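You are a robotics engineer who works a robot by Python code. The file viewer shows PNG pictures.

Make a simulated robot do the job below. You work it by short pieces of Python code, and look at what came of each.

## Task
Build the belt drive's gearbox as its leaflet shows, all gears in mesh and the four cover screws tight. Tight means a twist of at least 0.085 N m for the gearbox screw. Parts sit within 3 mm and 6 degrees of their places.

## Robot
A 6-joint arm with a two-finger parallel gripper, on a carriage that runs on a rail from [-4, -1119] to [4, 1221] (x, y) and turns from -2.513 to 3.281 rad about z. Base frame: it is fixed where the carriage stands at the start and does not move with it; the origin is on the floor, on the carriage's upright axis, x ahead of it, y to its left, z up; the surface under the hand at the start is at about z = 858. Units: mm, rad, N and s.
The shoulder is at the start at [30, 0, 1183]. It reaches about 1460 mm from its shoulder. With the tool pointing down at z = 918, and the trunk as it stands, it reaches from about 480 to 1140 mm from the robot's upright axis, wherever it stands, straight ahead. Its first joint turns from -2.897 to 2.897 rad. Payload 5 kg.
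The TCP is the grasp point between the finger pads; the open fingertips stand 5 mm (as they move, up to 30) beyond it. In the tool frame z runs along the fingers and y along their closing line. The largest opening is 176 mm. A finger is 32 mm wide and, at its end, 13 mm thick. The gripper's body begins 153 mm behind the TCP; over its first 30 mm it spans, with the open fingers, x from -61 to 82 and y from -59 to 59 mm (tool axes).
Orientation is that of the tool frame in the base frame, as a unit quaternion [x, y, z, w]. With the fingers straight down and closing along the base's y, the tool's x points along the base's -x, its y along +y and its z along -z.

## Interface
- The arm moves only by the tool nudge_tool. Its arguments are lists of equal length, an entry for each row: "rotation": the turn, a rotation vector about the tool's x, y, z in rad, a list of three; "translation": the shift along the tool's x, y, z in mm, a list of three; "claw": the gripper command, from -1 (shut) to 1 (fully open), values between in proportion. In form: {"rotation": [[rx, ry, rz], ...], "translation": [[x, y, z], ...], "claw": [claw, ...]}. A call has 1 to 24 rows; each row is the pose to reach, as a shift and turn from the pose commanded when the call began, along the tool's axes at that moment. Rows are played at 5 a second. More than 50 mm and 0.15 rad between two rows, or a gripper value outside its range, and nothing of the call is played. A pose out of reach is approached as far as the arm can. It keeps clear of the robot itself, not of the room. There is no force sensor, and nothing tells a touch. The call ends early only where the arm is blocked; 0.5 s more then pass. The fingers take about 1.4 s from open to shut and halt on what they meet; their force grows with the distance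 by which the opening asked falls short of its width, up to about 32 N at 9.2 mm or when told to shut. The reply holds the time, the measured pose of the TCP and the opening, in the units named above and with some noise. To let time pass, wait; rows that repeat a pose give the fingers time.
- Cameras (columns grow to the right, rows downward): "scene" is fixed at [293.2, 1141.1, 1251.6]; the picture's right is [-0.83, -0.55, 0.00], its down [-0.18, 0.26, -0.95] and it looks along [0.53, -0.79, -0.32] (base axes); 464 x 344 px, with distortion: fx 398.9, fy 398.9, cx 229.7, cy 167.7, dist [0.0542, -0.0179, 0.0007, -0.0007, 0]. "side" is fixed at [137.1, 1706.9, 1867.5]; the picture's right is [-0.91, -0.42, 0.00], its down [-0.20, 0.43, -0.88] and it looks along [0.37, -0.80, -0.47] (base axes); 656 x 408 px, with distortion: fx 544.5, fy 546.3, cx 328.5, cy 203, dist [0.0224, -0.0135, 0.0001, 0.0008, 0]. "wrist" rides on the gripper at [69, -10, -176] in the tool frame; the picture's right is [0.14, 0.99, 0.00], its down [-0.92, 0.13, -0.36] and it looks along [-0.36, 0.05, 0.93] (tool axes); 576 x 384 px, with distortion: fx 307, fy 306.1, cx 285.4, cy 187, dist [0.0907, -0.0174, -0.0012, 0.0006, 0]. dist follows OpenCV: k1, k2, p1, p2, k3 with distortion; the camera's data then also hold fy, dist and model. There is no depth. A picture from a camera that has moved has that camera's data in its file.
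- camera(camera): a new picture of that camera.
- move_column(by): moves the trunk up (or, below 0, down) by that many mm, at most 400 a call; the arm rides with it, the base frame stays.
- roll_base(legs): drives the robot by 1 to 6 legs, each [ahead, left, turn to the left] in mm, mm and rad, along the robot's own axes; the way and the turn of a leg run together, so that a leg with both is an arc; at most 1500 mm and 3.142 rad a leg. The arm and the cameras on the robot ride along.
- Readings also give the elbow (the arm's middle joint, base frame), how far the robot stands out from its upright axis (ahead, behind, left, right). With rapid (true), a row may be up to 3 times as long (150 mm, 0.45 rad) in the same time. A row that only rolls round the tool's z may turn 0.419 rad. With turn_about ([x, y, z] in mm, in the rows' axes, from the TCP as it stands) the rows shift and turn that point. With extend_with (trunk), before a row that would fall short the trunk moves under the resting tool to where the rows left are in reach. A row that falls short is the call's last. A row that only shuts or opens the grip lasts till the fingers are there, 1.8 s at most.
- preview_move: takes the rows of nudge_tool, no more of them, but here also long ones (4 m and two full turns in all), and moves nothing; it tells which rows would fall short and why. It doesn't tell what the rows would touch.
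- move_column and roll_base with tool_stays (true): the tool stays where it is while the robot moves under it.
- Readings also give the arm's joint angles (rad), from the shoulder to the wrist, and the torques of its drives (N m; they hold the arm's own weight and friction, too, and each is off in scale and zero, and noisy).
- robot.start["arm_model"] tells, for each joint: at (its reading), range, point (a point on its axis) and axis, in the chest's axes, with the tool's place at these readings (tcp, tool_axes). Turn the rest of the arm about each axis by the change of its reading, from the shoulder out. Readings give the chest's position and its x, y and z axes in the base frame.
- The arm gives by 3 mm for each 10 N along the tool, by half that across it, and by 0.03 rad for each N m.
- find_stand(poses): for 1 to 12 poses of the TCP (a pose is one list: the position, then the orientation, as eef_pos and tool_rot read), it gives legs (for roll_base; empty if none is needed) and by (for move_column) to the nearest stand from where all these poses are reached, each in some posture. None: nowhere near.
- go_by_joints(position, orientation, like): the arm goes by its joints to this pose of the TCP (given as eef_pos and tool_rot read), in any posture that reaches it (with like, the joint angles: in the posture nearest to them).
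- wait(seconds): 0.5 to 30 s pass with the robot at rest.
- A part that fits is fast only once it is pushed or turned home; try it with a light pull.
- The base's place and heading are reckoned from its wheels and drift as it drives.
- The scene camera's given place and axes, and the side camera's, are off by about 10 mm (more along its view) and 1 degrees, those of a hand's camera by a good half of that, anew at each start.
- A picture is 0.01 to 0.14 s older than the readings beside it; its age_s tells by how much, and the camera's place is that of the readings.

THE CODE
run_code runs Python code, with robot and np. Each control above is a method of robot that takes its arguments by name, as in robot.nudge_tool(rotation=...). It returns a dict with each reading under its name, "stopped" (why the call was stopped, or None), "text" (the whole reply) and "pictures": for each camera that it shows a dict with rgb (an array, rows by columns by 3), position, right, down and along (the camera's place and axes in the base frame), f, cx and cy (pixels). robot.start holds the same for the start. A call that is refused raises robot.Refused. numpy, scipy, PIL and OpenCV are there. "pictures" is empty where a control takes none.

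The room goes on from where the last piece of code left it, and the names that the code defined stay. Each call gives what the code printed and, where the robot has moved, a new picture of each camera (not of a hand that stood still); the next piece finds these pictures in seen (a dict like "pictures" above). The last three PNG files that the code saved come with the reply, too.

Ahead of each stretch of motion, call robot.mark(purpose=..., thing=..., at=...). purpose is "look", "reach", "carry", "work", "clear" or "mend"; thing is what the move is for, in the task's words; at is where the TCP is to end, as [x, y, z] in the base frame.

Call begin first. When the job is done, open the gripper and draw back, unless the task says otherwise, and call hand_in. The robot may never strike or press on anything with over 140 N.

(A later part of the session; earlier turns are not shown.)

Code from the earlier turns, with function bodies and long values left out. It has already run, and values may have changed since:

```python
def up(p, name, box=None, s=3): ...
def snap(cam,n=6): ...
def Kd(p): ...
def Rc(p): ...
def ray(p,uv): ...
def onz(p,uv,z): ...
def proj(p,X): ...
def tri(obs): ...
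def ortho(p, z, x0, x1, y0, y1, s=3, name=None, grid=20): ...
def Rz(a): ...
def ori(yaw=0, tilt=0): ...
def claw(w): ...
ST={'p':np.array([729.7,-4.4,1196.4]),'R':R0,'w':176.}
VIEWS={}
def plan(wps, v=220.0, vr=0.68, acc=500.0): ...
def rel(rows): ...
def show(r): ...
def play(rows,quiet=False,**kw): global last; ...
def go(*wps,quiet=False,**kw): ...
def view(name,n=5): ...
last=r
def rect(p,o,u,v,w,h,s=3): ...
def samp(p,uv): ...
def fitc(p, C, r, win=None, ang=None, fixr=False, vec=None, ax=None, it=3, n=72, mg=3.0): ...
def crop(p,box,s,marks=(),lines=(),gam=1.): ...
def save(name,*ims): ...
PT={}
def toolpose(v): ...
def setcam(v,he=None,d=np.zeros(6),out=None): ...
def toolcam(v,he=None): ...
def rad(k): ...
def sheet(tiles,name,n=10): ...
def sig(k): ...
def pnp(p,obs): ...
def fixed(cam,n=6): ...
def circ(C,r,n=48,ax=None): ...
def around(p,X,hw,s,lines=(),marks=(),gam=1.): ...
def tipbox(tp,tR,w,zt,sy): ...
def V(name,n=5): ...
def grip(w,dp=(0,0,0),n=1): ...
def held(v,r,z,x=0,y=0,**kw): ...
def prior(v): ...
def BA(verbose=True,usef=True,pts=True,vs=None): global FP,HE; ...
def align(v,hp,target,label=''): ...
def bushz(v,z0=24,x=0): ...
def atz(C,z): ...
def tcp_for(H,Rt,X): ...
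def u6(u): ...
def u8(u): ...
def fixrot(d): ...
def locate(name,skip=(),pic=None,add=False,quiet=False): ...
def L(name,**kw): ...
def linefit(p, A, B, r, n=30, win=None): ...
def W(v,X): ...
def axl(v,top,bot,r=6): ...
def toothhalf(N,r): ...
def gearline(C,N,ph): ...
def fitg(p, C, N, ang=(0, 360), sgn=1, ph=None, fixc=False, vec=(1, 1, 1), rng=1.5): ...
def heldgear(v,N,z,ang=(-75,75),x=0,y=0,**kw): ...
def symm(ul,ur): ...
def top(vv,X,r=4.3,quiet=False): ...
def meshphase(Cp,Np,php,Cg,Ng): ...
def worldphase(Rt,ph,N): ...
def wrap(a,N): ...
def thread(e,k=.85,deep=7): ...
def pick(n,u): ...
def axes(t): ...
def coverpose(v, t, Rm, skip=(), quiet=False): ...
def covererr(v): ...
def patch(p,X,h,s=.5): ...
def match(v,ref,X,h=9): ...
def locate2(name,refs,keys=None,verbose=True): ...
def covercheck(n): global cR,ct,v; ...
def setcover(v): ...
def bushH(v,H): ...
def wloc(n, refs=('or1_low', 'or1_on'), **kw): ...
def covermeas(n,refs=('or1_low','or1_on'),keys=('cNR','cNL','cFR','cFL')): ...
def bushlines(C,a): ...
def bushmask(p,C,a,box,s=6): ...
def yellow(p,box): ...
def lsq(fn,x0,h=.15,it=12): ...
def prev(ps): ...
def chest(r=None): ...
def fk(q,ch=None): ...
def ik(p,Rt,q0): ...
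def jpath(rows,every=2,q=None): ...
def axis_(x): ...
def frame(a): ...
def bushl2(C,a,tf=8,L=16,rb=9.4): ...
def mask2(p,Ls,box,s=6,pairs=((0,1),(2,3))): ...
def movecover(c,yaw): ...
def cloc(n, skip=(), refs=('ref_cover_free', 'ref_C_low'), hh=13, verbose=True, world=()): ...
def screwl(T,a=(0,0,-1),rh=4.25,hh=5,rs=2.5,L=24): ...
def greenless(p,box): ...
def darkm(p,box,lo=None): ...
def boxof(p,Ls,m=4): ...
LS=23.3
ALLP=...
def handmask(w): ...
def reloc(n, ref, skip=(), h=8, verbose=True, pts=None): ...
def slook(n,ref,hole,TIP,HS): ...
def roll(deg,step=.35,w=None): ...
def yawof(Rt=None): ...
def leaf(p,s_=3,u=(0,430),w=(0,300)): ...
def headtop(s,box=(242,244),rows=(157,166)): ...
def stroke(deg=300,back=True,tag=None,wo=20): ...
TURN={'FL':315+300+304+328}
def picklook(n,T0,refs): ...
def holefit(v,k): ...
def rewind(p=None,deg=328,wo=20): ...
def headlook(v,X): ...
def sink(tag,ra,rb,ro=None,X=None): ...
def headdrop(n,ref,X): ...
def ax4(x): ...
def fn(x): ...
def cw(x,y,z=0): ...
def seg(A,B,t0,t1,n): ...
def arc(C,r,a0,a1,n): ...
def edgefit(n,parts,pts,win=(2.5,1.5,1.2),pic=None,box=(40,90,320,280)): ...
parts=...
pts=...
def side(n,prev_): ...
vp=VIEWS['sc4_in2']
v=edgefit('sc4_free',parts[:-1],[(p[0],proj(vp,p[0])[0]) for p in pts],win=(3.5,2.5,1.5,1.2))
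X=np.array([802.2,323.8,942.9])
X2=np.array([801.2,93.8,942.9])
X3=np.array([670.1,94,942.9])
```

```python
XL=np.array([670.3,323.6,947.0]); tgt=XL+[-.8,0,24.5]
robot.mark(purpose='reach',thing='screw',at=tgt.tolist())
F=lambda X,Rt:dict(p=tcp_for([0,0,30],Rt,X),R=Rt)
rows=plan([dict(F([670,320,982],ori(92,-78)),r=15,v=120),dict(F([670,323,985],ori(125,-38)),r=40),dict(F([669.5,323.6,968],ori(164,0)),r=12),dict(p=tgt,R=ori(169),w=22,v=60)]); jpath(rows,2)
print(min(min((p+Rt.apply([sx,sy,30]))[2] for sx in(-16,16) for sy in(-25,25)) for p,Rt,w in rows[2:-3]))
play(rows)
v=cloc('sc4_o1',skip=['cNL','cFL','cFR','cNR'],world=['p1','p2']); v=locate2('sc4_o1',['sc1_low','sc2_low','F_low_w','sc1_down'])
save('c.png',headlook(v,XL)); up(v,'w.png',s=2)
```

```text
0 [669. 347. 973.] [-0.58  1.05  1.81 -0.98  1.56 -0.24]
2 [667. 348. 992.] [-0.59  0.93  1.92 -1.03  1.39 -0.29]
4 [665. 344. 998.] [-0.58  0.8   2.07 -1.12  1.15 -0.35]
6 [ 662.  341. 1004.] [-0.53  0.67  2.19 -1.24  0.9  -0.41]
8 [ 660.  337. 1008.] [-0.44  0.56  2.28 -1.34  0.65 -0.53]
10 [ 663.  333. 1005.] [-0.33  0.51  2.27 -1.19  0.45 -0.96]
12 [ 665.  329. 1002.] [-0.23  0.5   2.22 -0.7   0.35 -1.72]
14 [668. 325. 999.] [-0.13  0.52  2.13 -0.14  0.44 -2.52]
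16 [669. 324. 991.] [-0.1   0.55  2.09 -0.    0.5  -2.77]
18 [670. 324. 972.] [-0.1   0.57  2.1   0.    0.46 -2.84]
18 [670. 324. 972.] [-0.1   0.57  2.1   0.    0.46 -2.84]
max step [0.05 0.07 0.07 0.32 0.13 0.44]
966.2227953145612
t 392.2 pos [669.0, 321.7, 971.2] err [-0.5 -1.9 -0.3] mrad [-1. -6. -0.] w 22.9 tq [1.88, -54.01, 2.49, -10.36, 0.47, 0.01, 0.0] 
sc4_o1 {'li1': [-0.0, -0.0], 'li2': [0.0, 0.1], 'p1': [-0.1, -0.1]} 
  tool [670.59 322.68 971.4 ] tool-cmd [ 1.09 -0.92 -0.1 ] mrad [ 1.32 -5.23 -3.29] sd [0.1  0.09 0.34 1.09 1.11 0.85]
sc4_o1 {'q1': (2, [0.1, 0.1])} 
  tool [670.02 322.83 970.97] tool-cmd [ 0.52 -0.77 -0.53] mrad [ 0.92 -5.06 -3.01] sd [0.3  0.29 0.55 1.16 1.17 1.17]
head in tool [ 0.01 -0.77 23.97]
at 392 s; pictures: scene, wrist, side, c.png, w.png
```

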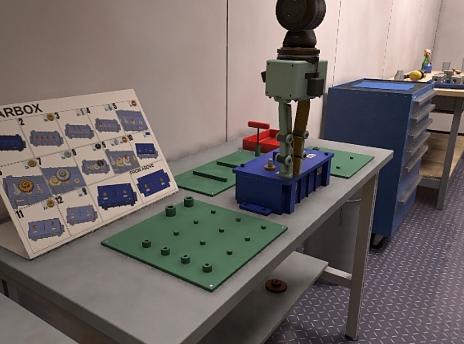

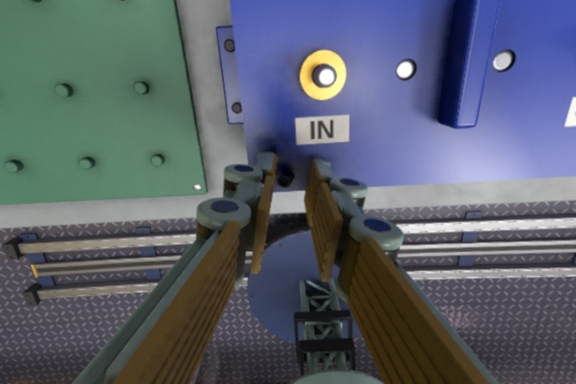

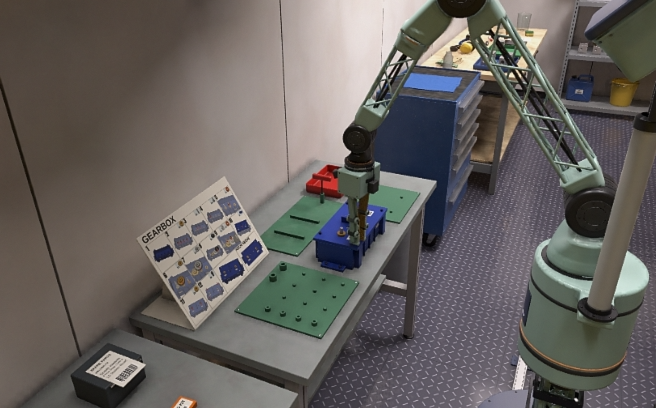

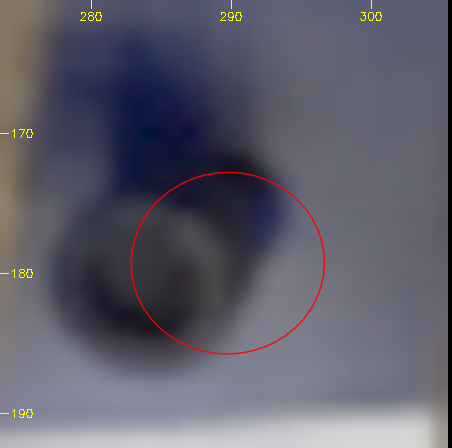

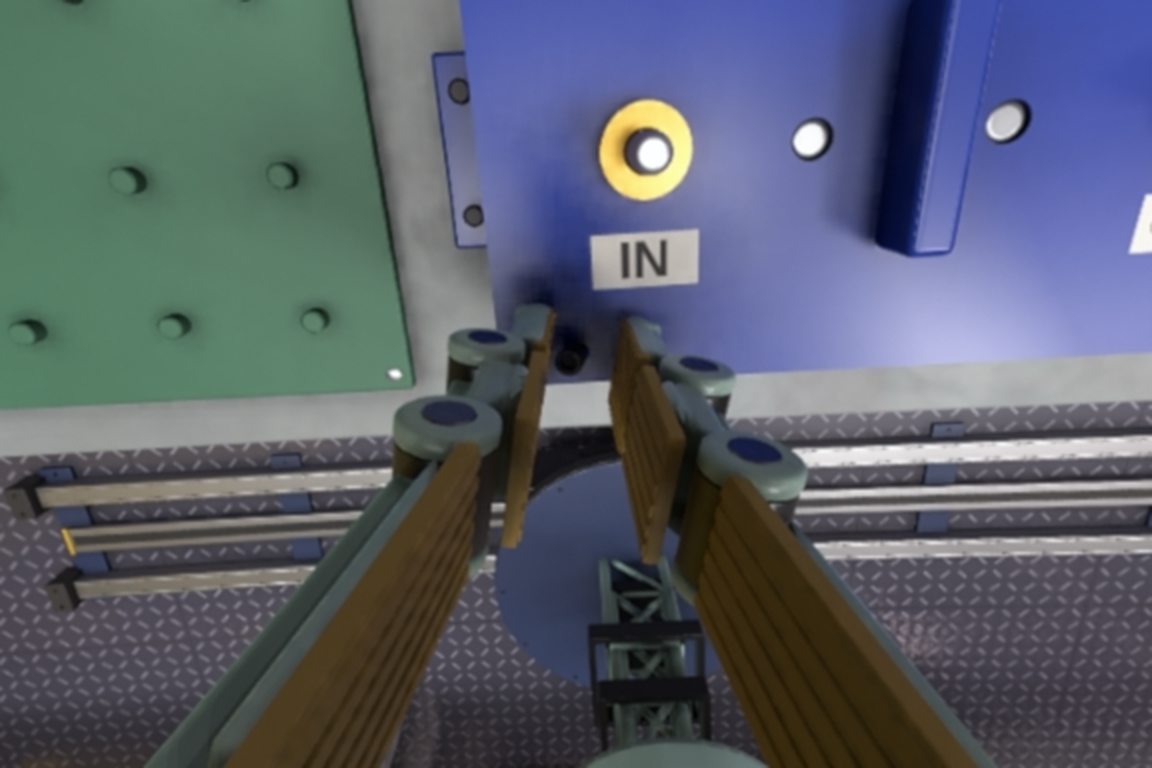

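```python
v=cloc('sc4_o1',skip=['cNL','cFL','cFR','cNR'],world=['p1','p2'])
p=ST['p']+[-.1,.7,1.3]
play([(p,ST['R'],19),(p,ST['R'],14),(p,ST['R'],0)])
ALLP.update({'li3':[702,300,936.55],'ft1':[756,362,857],'ft2':[712,362,857]})
v=reloc('sc4_h2','sc4_o1'); tc=toolcam(v); hole=PT['cNL']; Ht=(hole-v['tp'])@v['tR']; print(Ht)
HS=np.array([0,-.1,24.]); save('c.png',around(tc,HS+[0,0,10],(22,22),16,gam=.6,lines=screwl(HS,(0,0,1),rh=4.75,hh=6,L=LS)[:1]+[circ(Ht,3.1)]),around(tc,HS+[0,0,10],(22,22),16,gam=.45))
```

```text
sc4_o1 {'li1': [-0.0, -0.0], 'li2': [0.0, 0.1], 'p1': [-0.1, -0.1]} 
  tool [670.59 322.68 971.4 ] tool-cmd [ 1.09 -0.92 -0.1 ] mrad [ 1.32 -5.23 -3.29] sd [0.1  0.09 0.34 1.09 1.11 0.85]
t 393.3 pos [668.2, 323.3, 972.3] err [-1.2 -1.  -0.5] mrad [-1. -6. -0.] w 9.6 tq [1.73, -53.58, 2.77, -10.86, 0.34, 0.14, -0.06] 
sc4_h2 13 patches, rms px 0.13 tool [669.9  323.69 972.52] tool-cmd [ 0.5  -0.61 -0.28] mrad [ 1.13 -5.72 -2.99] sd [0.05 0.05 0.08]
[-0.17  0.51 35.97]
at 393 s; pictures: scene, wrist, side, c.png
```

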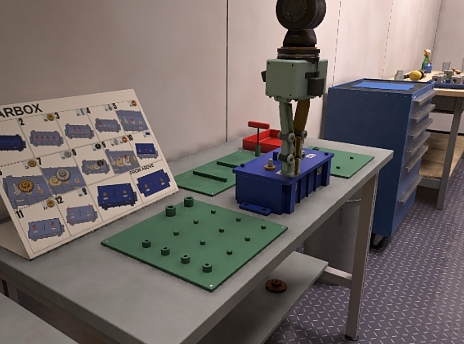

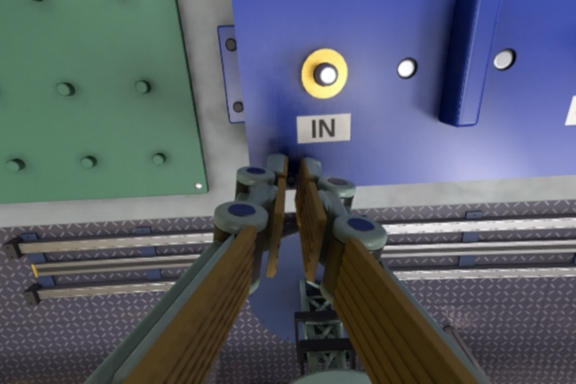

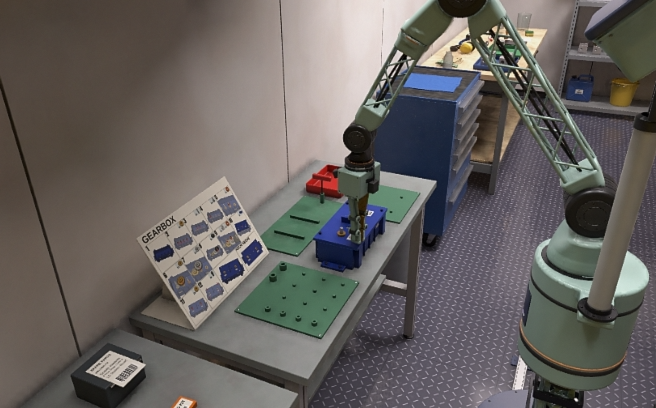

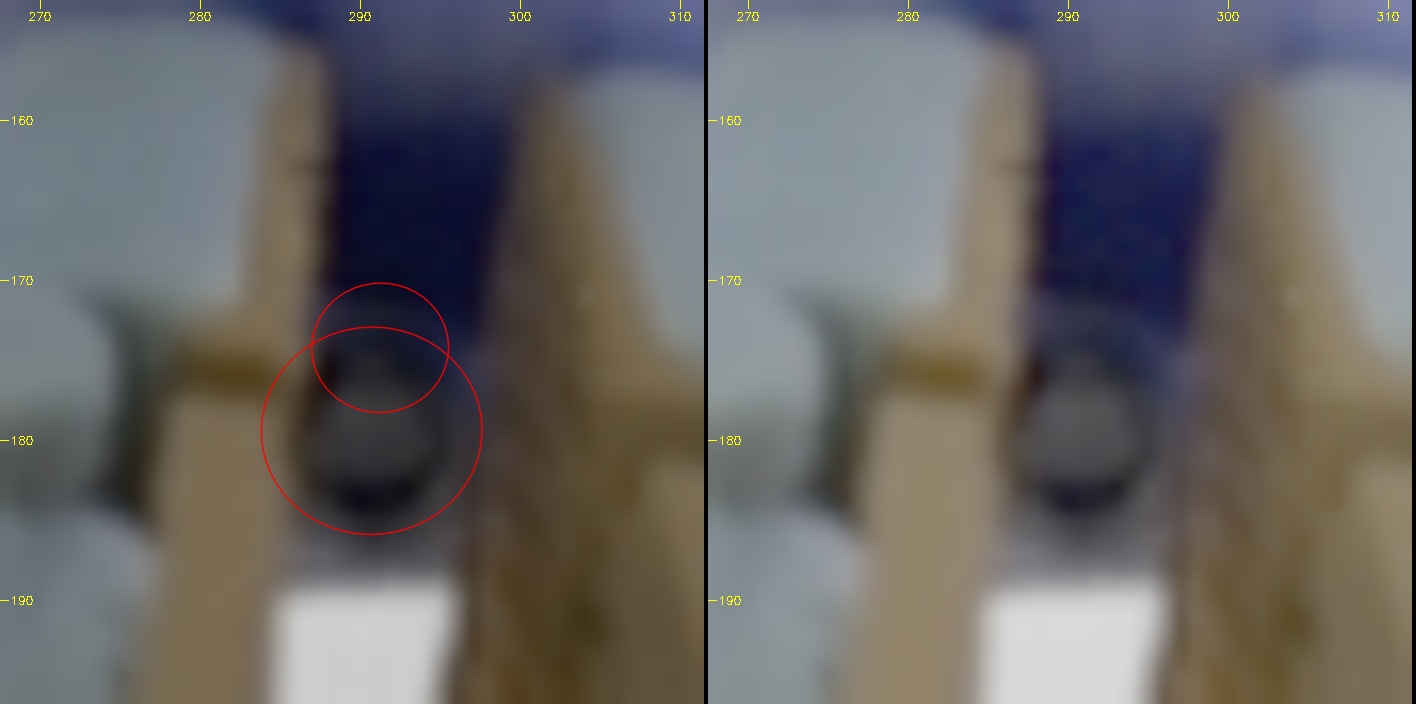

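```python
robot.mark(purpose='work',thing='screw',at=[670,323.7,969.5])
go(dict(p=ST['p']+[.6,0,-3.4],v=10))
v=reloc('sc4_h3','sc4_o1'); tc=toolcam(v); Ht=(hole-v['tp'])@v['tR']; print(Ht)
save('c.png',around(tc,HS+[0,0,10],(22,22),16,gam=.6,lines=screwl(HS,(0,0,1),rh=4.75,hh=6,L=LS)[:1]+[circ(Ht,3.1)]),around(tc,HS+[0,0,10],(22,22),16,gam=.45))
s=fixed('scene',12); save('s.png',around(s,[670.3,323.6,950],(24,24),14,gam=.7,lines=screwl([670.3,323.6,947],rh=4.75,hh=6,L=10)),around(s,[670.3,323.6,950],(24,24),14,gam=.7))
```

```text
t 393.9 pos [668.3, 323.3, 972.0] err [-1.7 -1.   2.6] mrad [-3. -6. -2.] w 9.6 tq [0.46, -48.29, 2.36, -9.52, 0.57, -0.88, -0.14] 
sc4_h3 13 patches, rms px 0.13 tool [669.93 323.7  972.38] tool-cmd [-0.07 -0.6   2.98] mrad [ 0.57 -5.8  -3.09] sd [0.05 0.05 0.07]
[-0.19  0.5  35.83]
at 394 s; pictures: scene, wrist, side, c.png, s.png
```

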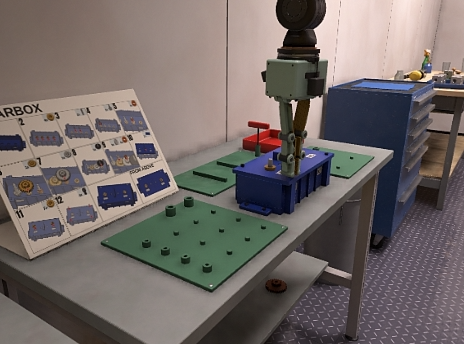

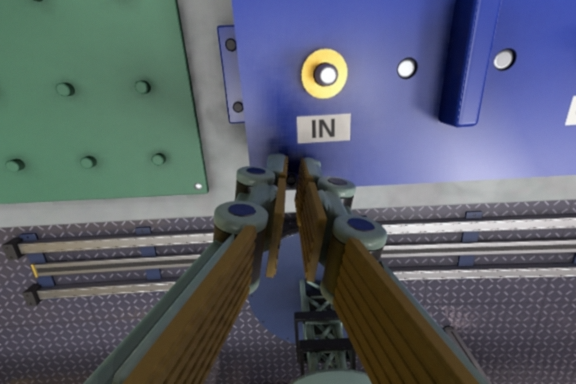

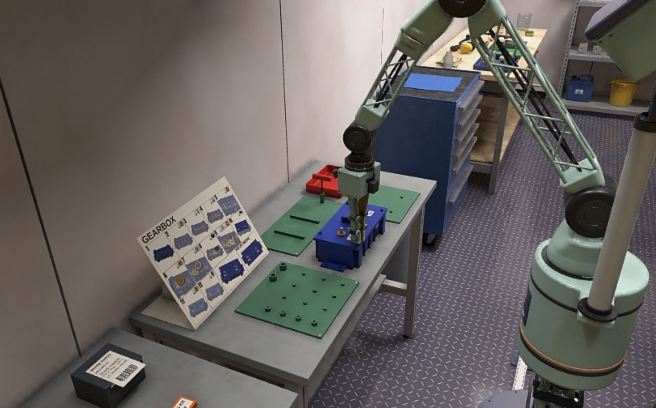

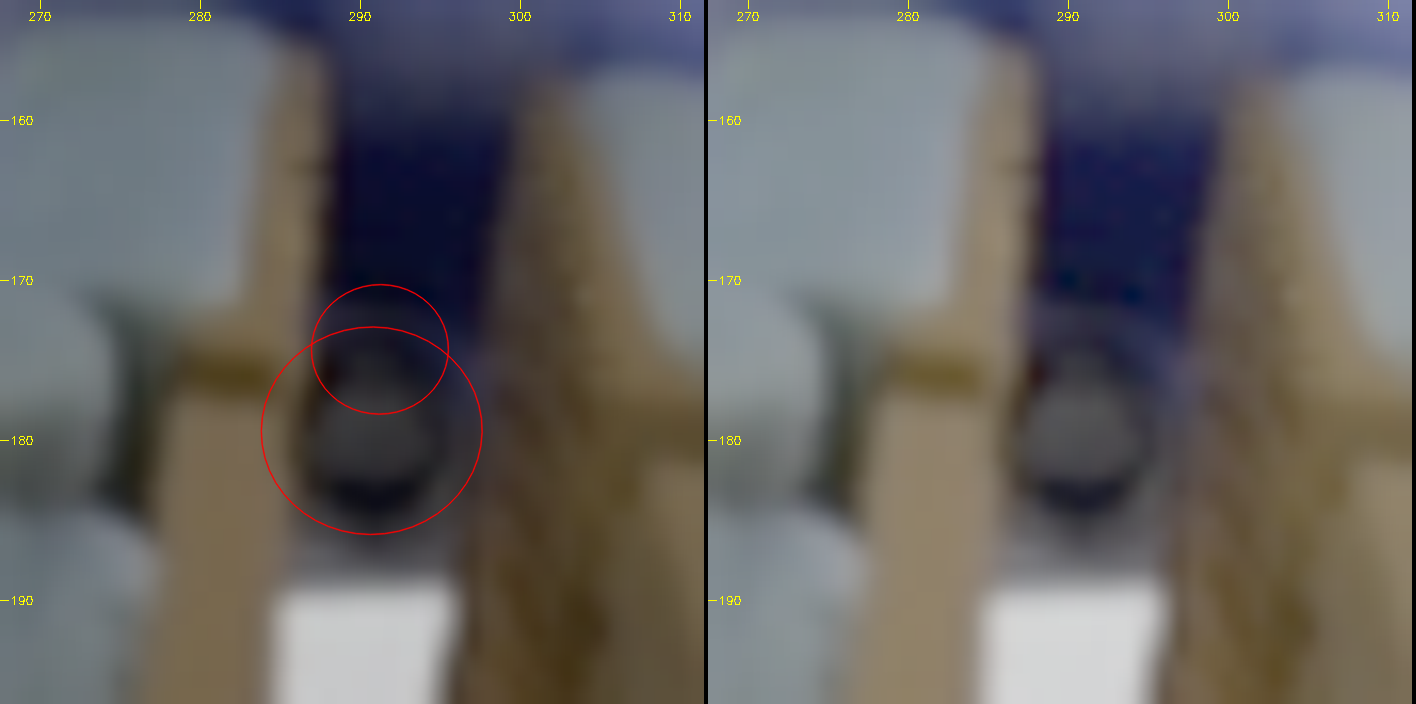

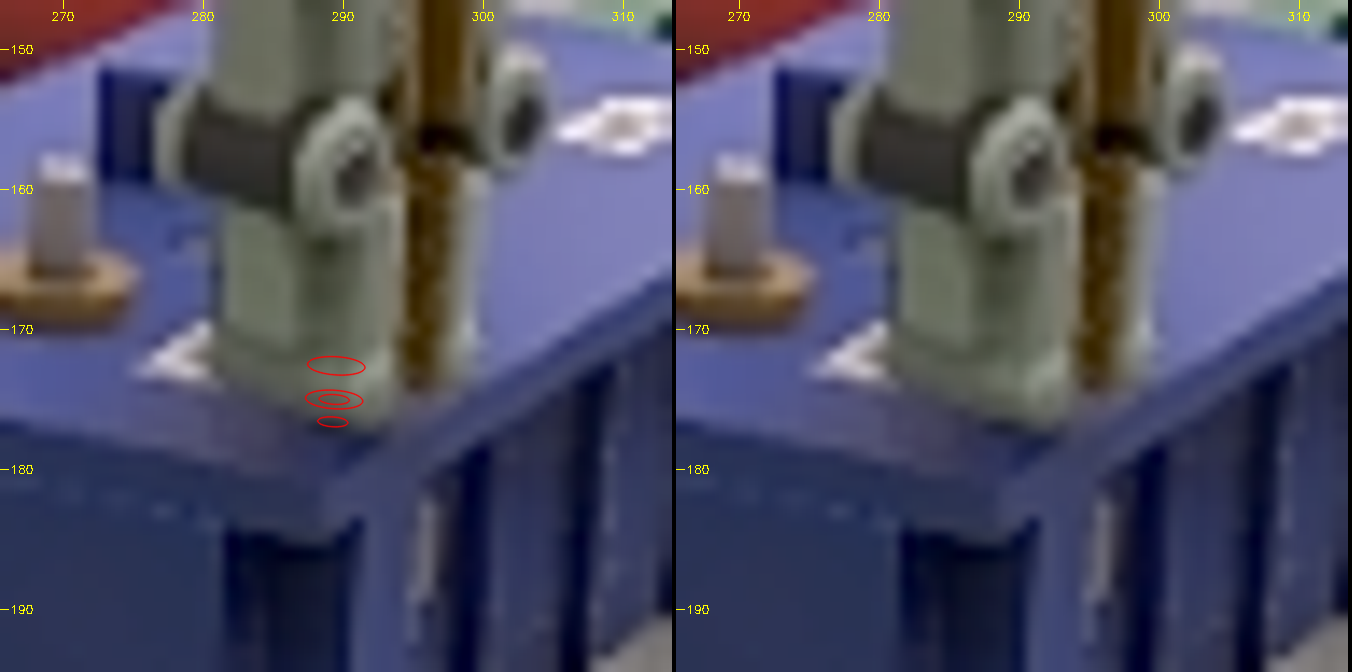

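```python
print(last['joint angles'][6])
play(roll(328,.4)); TURN['NL']=328
PL2={k:ALLP[k] for k in ['li1','li2','li3','ax1','ax2','q1','q10','q12','q13','q14','lo1','lo2']}
v=reloc('sc4_s1_b','sc4_o1',pts=PL2)
z0=v['tp'][2]
play([(np.r_[ST['p'][:2],z0+2.2],ST['R'],0)])
v=reloc('sc4_pull','sc4_s1_b'); tc=toolcam(v)
save('c.png',around(tc,HS+[0,0,10],(22,22),16,gam=.6,lines=screwl(HS,(0,0,1),rh=4.75,hh=6,L=LS)[:1]),around(tc,HS+[0,0,10],(22,22),16,gam=.45))
```

```text
-2.838
t 398.2 pos [670.5, 325.7, 967.8] err [ 0.5  1.4 -1.6] mrad [-4.  1. -2.] w 9.7 tq [1.86, -54.9, 1.78, -10.78, 0.4, 0.13, 0.04] 
sc4_s1_b 3 patches, rms px 0.41 tool [670.75 324.38 968.99] tool-cmd [ 0.75  0.08 -0.41] mrad [-4.1   0.67  2.38] sd [0.2  0.19 0.21]
t 398.9 pos [670.5, 325.7, 967.8] err [ 0.5   1.4  -3.39] mrad [-6.  1.  2.] w 9.7 tq [0.2, -58.61, 1.92, -11.39, 0.52, 0.25, 0.02] 
sc4_pull 16 patches, rms px 0.07 tool [670.71 324.35 968.98] tool-cmd [ 0.71  0.05 -2.21] mrad [-2.97  0.65 -0.85] sd [0.04 0.04 0.04]
at 399 s; pictures: scene, wrist, side, c.png
```

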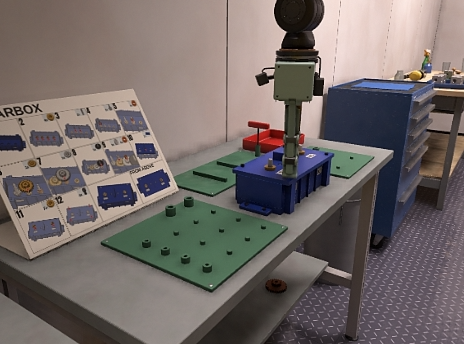

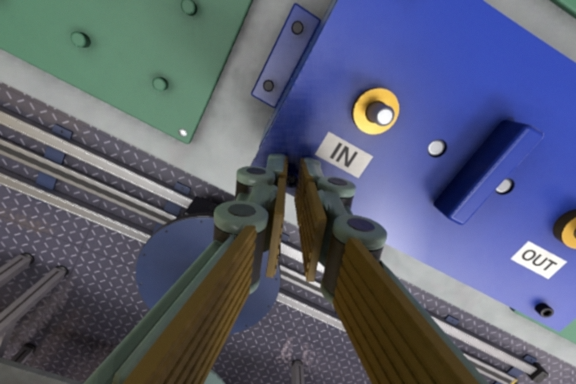

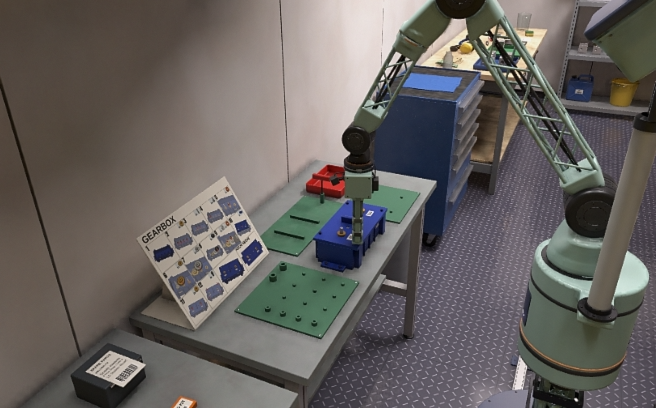

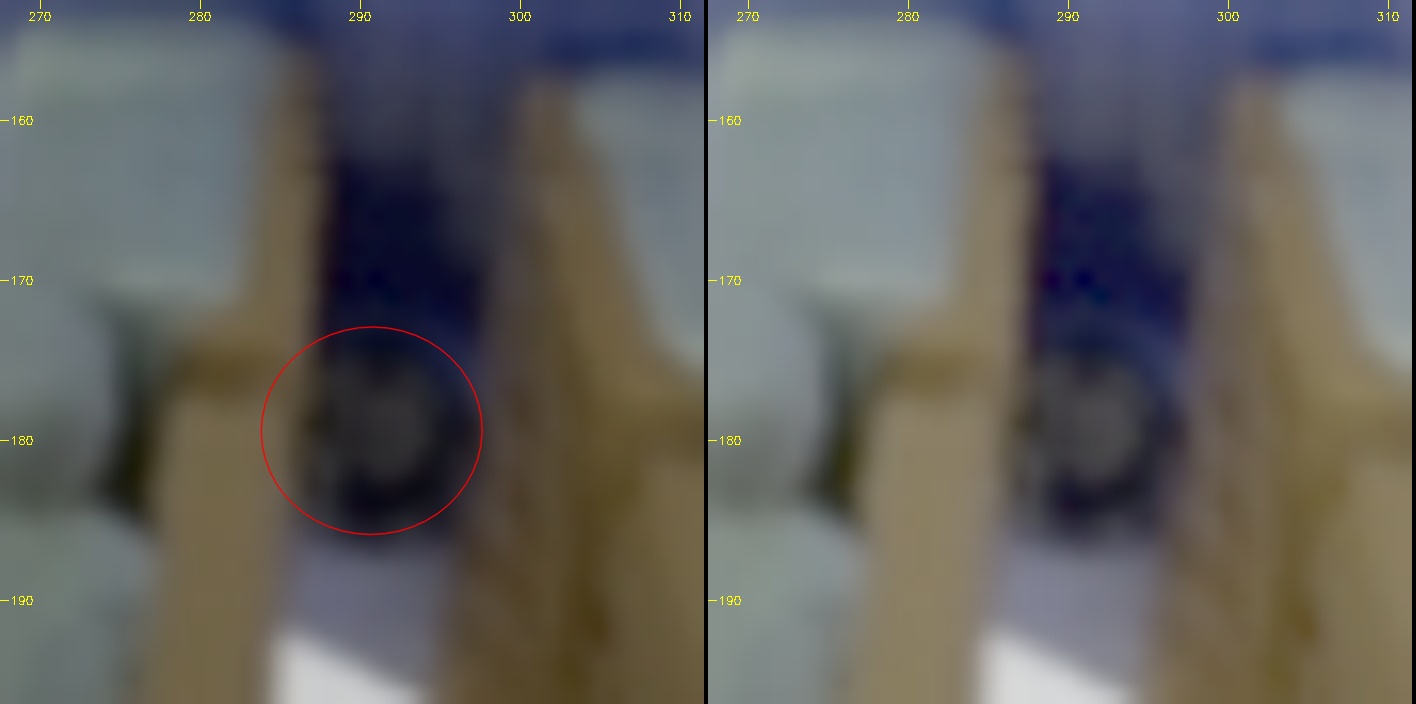

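```python
XL=[670.3,323.9,945]; im=[]
for i in (2,3,4):
    rewind([669.8,324.3,969.3])
    if i==2: v=reloc('sc4_o2','sc4_o1')
    else: v=headdrop(f'sc4_o{i}','sc4_o2',XL)
    im.append(headlook(v,[670.3,323.9,946.4]))
    stroke(328,back=False,tag=f'sc4_s{i}'); TURN['NL']+=328
    sink(f'sc4_s{i}','sc4_o2','sc4_s1_b')
save('c.png',*im); print(TURN)
ims=[]
for n in ['sc4_free','sc4_low']: ims.append(around(VIEWS[n],[950,-12,935],(42,62),6,gam=.7))
for n in ['cover_up','black_low','or1_low']: ims.append(around(VIEWS[n],[950,-12,935],(62,62),4,gam=.7))
save('d.png',*ims)
print([(n,proj(q,[950,-12,990])[0].round(0).tolist()) for n,q in VIEWS.items() if 'tp' in q and (np.array([950,-12,990])-q['position'])@q['along']>30 and 0<proj(q,[950,-12,990])[0][0]<576 and 0<proj(q,[950,-12,990])[0][1]<384])
```

```text
sc4_o2 13 patches, rms px 0.18 tool [670.2  323.81 968.89] tool-cmd [ 0.4  -0.49 -0.41] mrad [-2.23 -1.18  2.9 ] sd [0.05 0.05 0.07]
head in tool [ 0.05 -0.15 22.49]
t 404.6 pos [669.8, 324.1, 968.9] err [ 0.  -0.2 -0.4] mrad [-0. -0.  4.] w 9.6 tq [3.74, -55.02, 2.51, -9.15, 0.0, 0.62, -0.06] 
t 408.9 pos [669.0, 323.4, 968.5] err [-0.8 -0.9 -0.8] mrad [ 1.  6. -2.] w 9.6 tq [3.62, -56.7, 2.33, -12.66, -0.04, -1.37, -0.03] 
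sc4_s2 z 968.78 -> 968.27 sank 0.51 w 9.6 9.6 tq -56.7 -0.03
sc4_o3 head shift [0.39 0.16] corr 0.81 -> lower by 1.09
head in tool [-0.25  0.78 23.14]
t 414.5 pos [669.6, 324.6, 969.7] err [-0.2  0.3  0.4] mrad [ 2. -2.  4.] w 9.5 tq [1.31, -54.12, 2.7, -10.35, 0.55, 0.24, 0.0] 
t 418.8 pos [668.8, 324.0, 968.0] err [-1.  -0.3 -1.3] mrad [ 1. -4.  2.] w 9.5 tq [1.14, -53.41, 2.26, -10.96, -0.34, 0.07, 0.41] 
sc4_s3 z 969.3 -> 968.77 sank 0.53 w 9.5 9.5 tq -53.41 0.41
sc4_o4 head shift [ 0.71 -0.06] corr 0.99 -> lower by 1.98
head in tool [-0.7   0.08 23.02]
t 424.4 pos [669.8, 323.4, 968.9] err [ 0.  -0.9 -0.4] mrad [-0. -2.  4.] w 8.7 tq [2.7, -53.56, 2.12, -10.48, 0.2, 0.38, -0.07] 
t 428.7 pos [669.8, 323.3, 968.5] err [ 0.  -1.  -0.8] mrad [ 2. -2. -0.] w 8.7 tq [3.32, -55.92, 2.51, -9.63, -0.53, 0.81, 0.02] 
sc4_s4 z 969.46 -> 969.22 sank 0.24 w 8.7 8.7 tq -55.92 0.02
{'FL': 1247, 'NR': 1640, 'FR': 1312, 'NL': 1312}
[('start', [262.0, 276.0]), ('over', [77.0, 255.0]), ('ax1_low', [400.0, 308.0]), ('or1_down', [4.0, 272.0]), ('sc1_low', [562.0, 5.0]), ('sc1_near', [287.0, 183.0]), ('sc1_s4_a', [233.0, 207.0]), ('sc2_low', [287.0, 102.0]), ('sc4_low', [113.0, 47.0]), ('sc4_near', [112.0, 42.0]), ('sc4_in', [111.0, 38.0]), ('sc4_in2', [110.0, 33.0]), ('sc4_free', [110.0, 34.0]), ('sc4_s1_b', [550.0, 144.0]), ('sc4_pull', [525.0, 147.0]), ('sc4_s2_b', [454.0, 159.0]), ('sc4_s3_b', [546.0, 146.0]), ('sc4_s4_b', [504.0, 151.0])]
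at 429 s; pictures: scene, wrist, side, c.png
```

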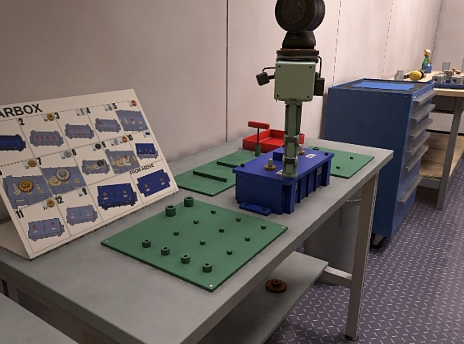

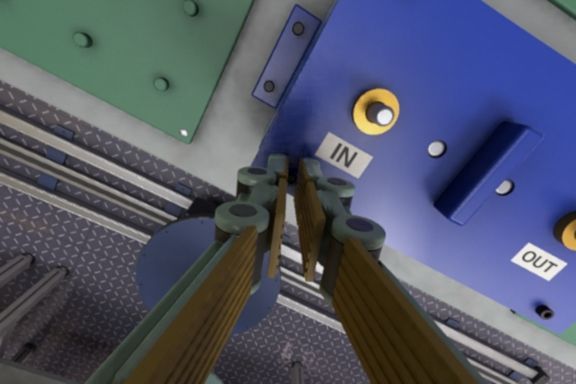

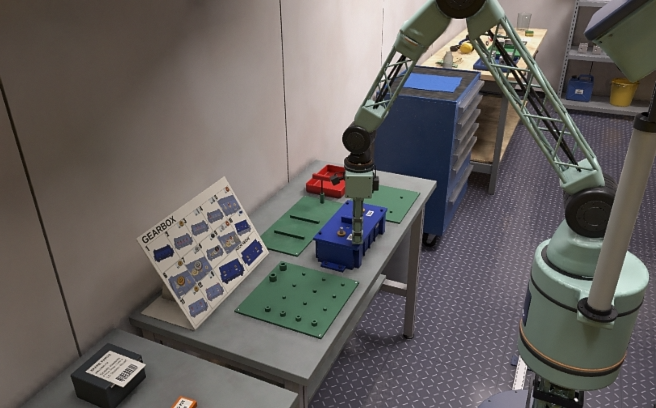

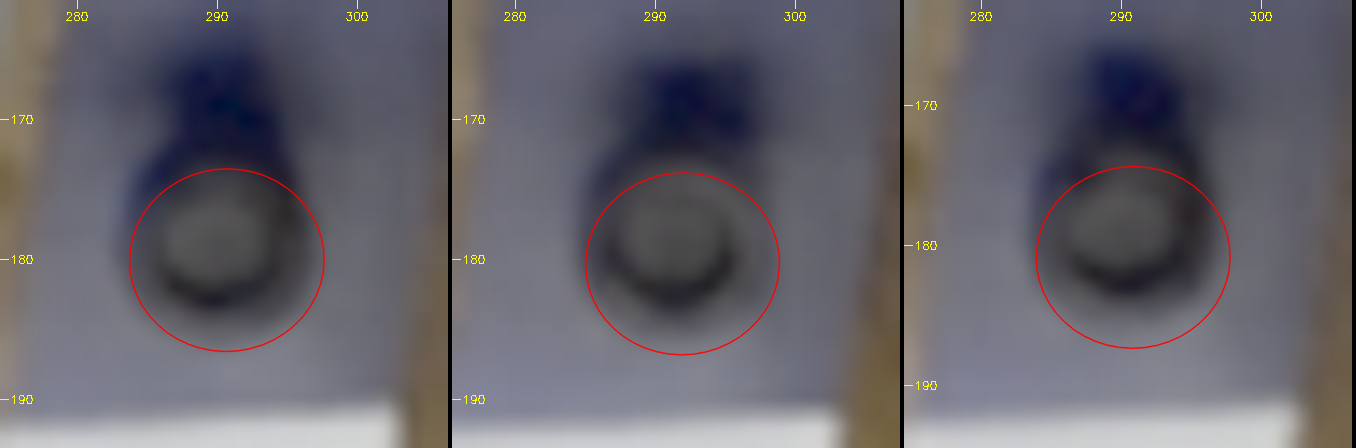

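```python
s=fixed('scene',10); s2=fixed('side',10)
save('a.png',around(VIEWS['sc4_free'],[950,-12,925],(42,52),8,gam=.7),around(s,[950,-12,925],(22,26),16,gam=.7))
save('b.png',around(VIEWS['start'],[950,-12,940],(50,50),7,gam=.7),around(VIEWS['over'],[950,-12,940],(50,50),7,gam=.7))
save('e.png',around(VIEWS['cover_free'],[950,-12,900],(40,40),8,gam=.7),around(VIEWS['or1_low'],[950,-12,925],(60,60),6,gam=.7))
print(VIEWS['start']['position'],VIEWS['over']['position'])
```

```text
[ 659.78  -17.67 1371.27] [ 660.91  240.89 1371.55]
at 429 s; pictures: a.png, b.png, e.png
```

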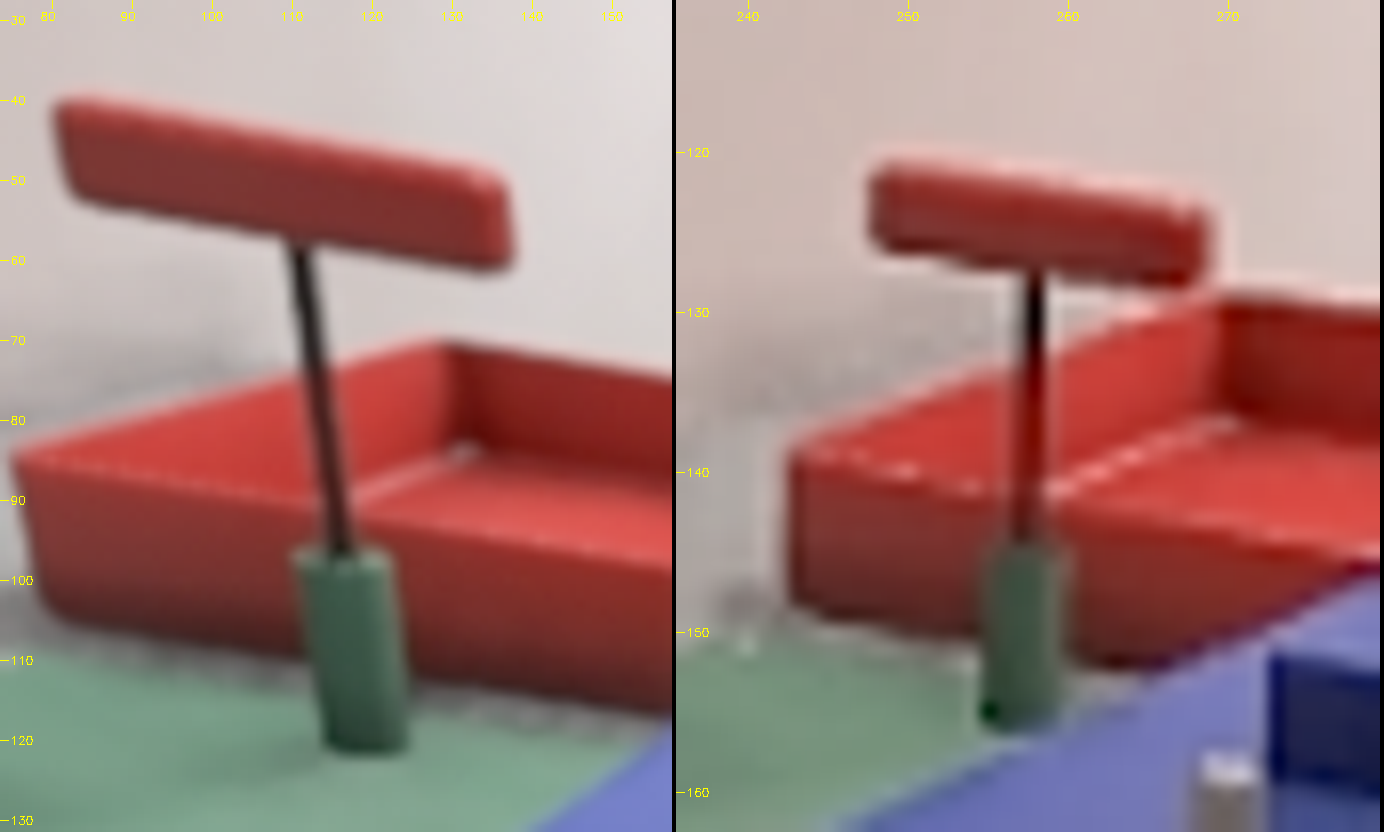

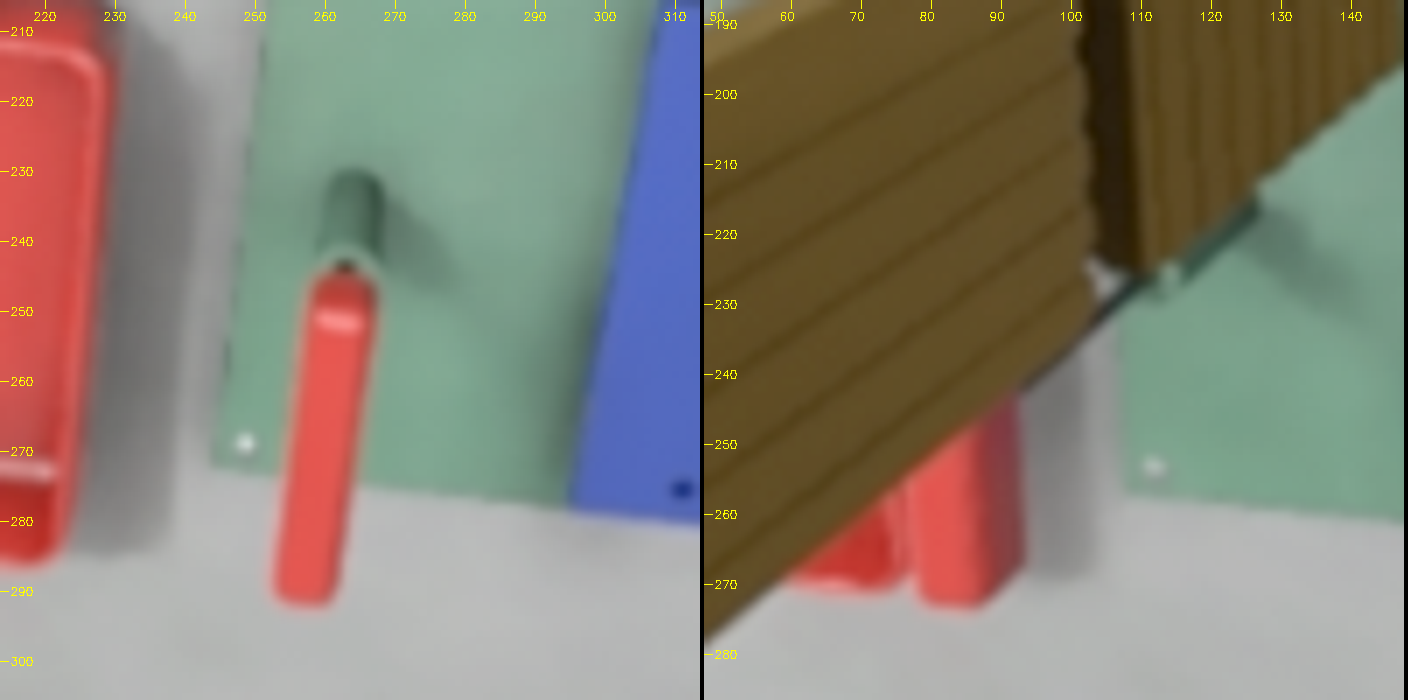

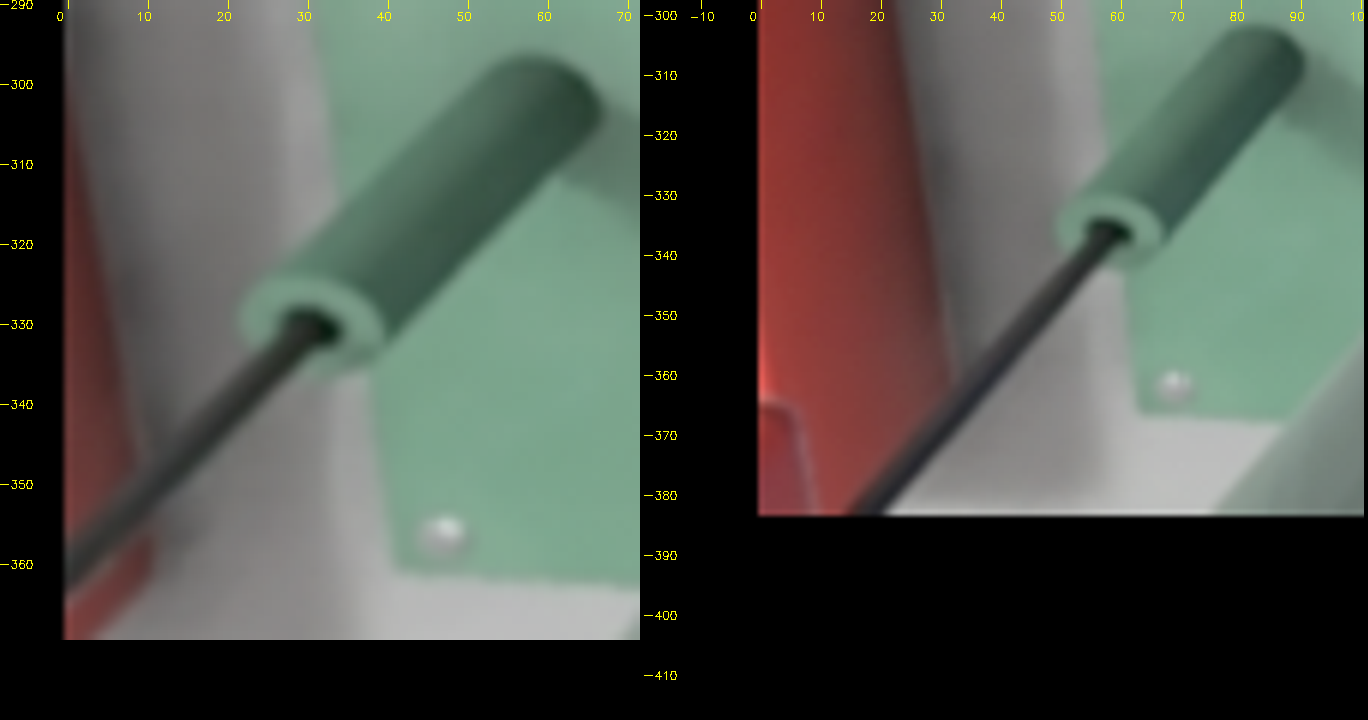

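```python
A_=VIEWS['sc4_free']; St=VIEWS['start']
Kh,r_=tri([(A_,[116.2,96.8]),(VIEWS['cover_free'],[30.6,330.2]),(VIEWS['or1_low'],[58.3,335.8]),(St,[263,243.3])]); print('holder top',Kh,r_)
print('holder foot',onz(A_,[119.1,120.5],856.5),onz(VIEWS['cover_free'],[59,303],856.5))
print('handle bottom',tri([(A_,[110.7,57.0]),(s,[258,127.0])]))
print('handle top',tri([(A_,[109.3,44.8]),(St,[259.7,271.0])]))
def boxl(C,L,Wd,H,yaw=0):
    Q=Rz(yaw); c=[np.array(C)+Q.apply([a*L/2,b*Wd/2,0]) for a,b in((-1,-1),(1,-1),(1,1),(-1,1),(-1,-1))]; return [np.array(c),np.array(c)-[0,0,H]]
ob=[]
for q,b in [(A_,(76,34,143,67)),(St,(248,238,273,298))]:
    x0,y0,x1,y1=b; I=q['f32'][y0:y1,x0:x1]; y=np.clip(((I[...,0]-I[...,1])/(I.mean(-1)+10)-.05)/.9,0,1); ob.append((q,b,y))
def fn(x): return np.concatenate([(mask2(q,boxl(x[:3],x[3],x[4],x[5],x[6]/35),b,pairs=((0,1),))-y).ravel() for q,b,y in ob])
x=lsq(fn,[950,-12,975,70,14,16,0],it=25); print(x,np.degrees(x[6]/35)); KX=x
save('a.png',around(A_,[950,-12,945],(42,42),8,gam=.7,lines=boxl(x[:3],x[3],x[4],x[5],x[6]/35)+[circ(Kh,7.5)]),around(St,[950,-12,950],(42,42),8,gam=.7,lines=boxl(x[:3],x[3],x[4],x[5],x[6]/35)+[circ(Kh,7.5)]))
save('b.png',around(s,[950,-12,925],(22,26),14,gam=.7,lines=boxl(x[:3],x[3],x[4],x[5],x[6]/35)+[circ(Kh,7.5)]),around(VIEWS['cover_free'],Kh,(24,24),14,gam=.7,lines=[circ(Kh,7.5),circ(Kh,3.5)]))
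```

```text
holder top [954.64 -16.39 896.31] [1.58, 0.34, 0.07, 1.68]
holder foot [956.81 -16.41 856.5 ] [956.6  -17.19 856.5 ]
handle bottom (array([956.58, -17.89, 957.01]), [0.31, 0.31])
handle top (array([954.74, -16.08, 974.28]), [0.7, 0.7])
[955.77 -16.68 974.29  74.28  14.56  15.91  -0.15] -0.24266152099238333
at 429 s; pictures: a.png, b.png
```

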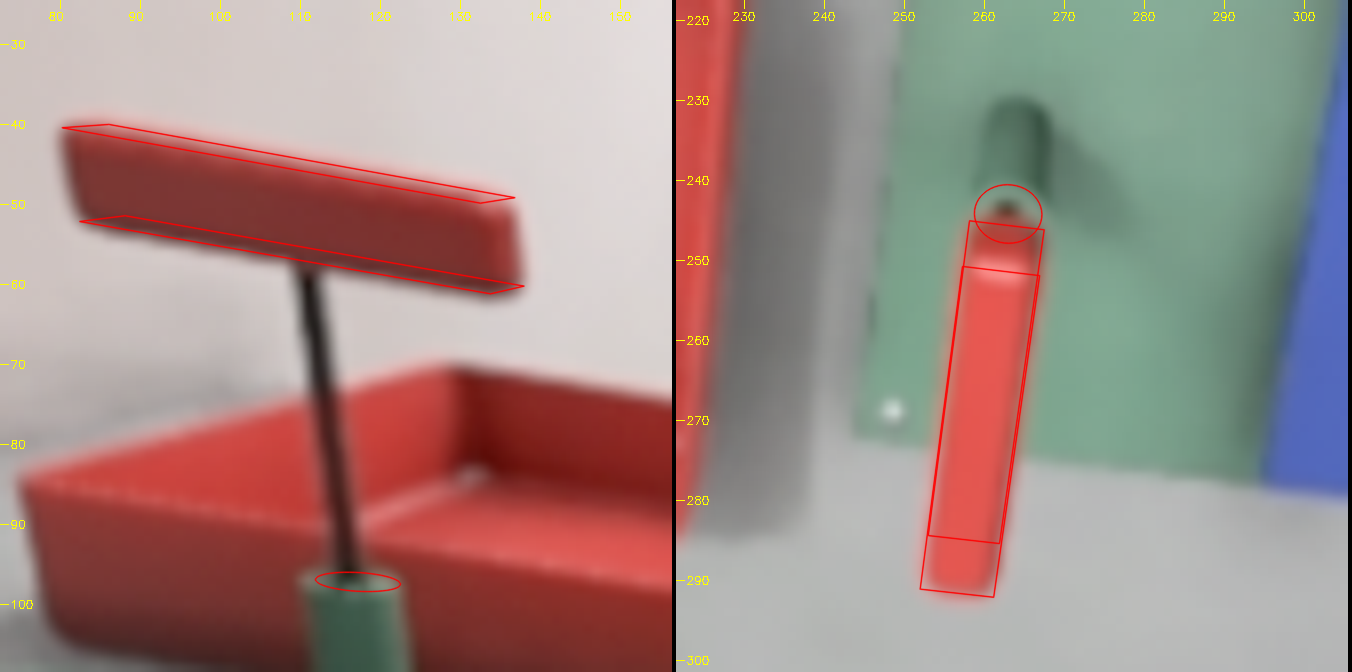

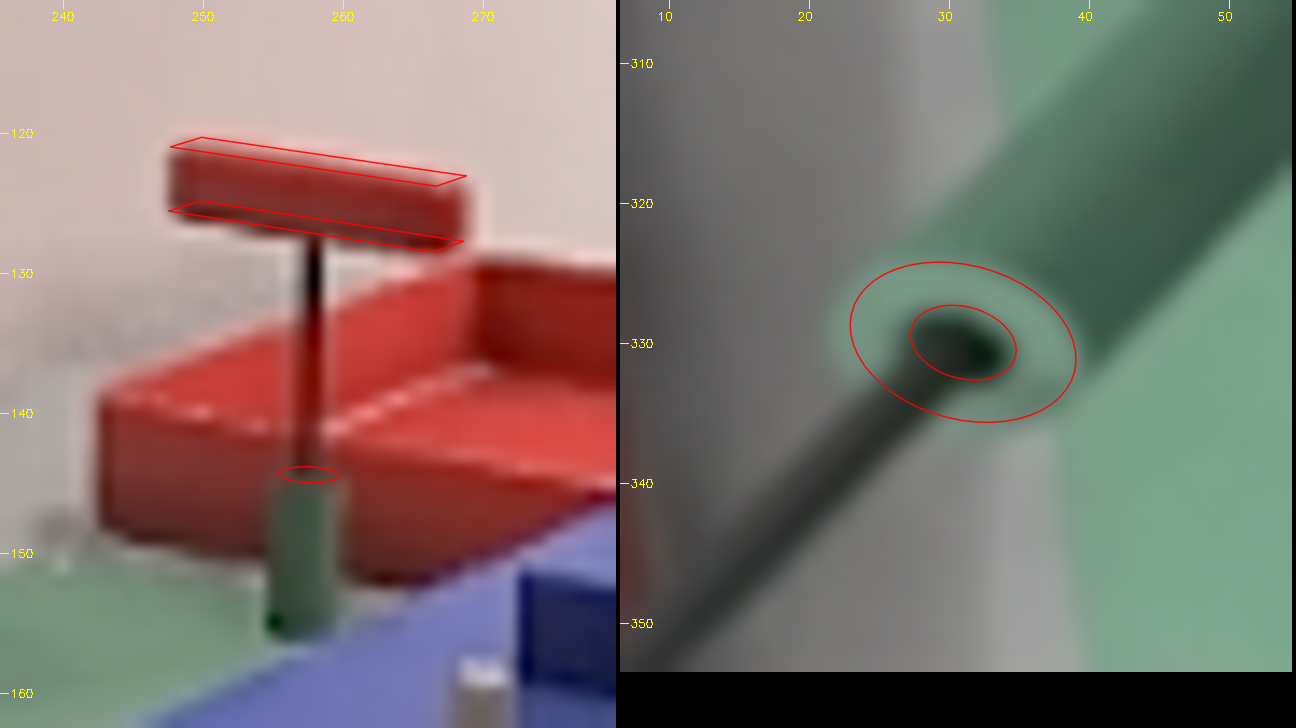

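```python
robot.mark(purpose='work',thing='screw',at=[669.8,324.3,968.7])
rewind([669.8,324.3,968.7]); v=headdrop('sc4_o5','sc4_o2',XL); im=[headlook(v,[670.3,323.9,946.4])]
stroke(328,back=False,tag='sc4_s5'); TURN['NL']+=328
sink('sc4_s5','sc4_o2','sc4_s1_b')
robot.mark(purpose='clear',thing='screw',at=[670,324.3,1005])
grip(22); v=reloc('sc4_free2','sc4_s1_b'); im.append(headlook(v,[670.3,323.9,942.6])); save('c.png',*im)
```

```text
sc4_o5 head shift [0.66 0.28] corr 0.81 -> lower by 1.87
head in tool [ 0.15  0.3  22.23]
t 434.6 pos [670.2, 324.4, 968.5] err [ 0.4  0.1 -0.2] mrad [-0. -0.  2.] w 9.5 tq [2.05, -54.25, 2.31, -10.41, 0.34, 0.18, -0.06] 
t 439.2 pos [670.3, 323.9, 968.0] err [ 0.5 -0.4 -0.7] mrad [ 1. -6.  2.] w 9.5 tq [2.56, -56.42, 2.3, -11.38, -0.22, -0.27, 0.0] 
sc4_s5 z 968.47 -> 968.17 sank 0.3 w 9.5 9.5 tq -56.42 0.0
t 439.9 pos [670.8, 323.9, 968.8] err [ 1.  -0.4  0.1] mrad [-2. -0. -0.] w 22.3 tq [1.47, -54.17, 2.12, -10.66, 0.43, 0.2, 0.03] 
sc4_free2 15 patches, rms px 0.12 tool [670.39 324.01 969.17] tool-cmd [ 0.59 -0.29  0.47] mrad [-1.18 -0.09 -5.02] sd [0.04 0.04 0.04]
head in tool [-0.12  0.04 26.57]
at 440 s; pictures: scene, wrist, side, c.png
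```

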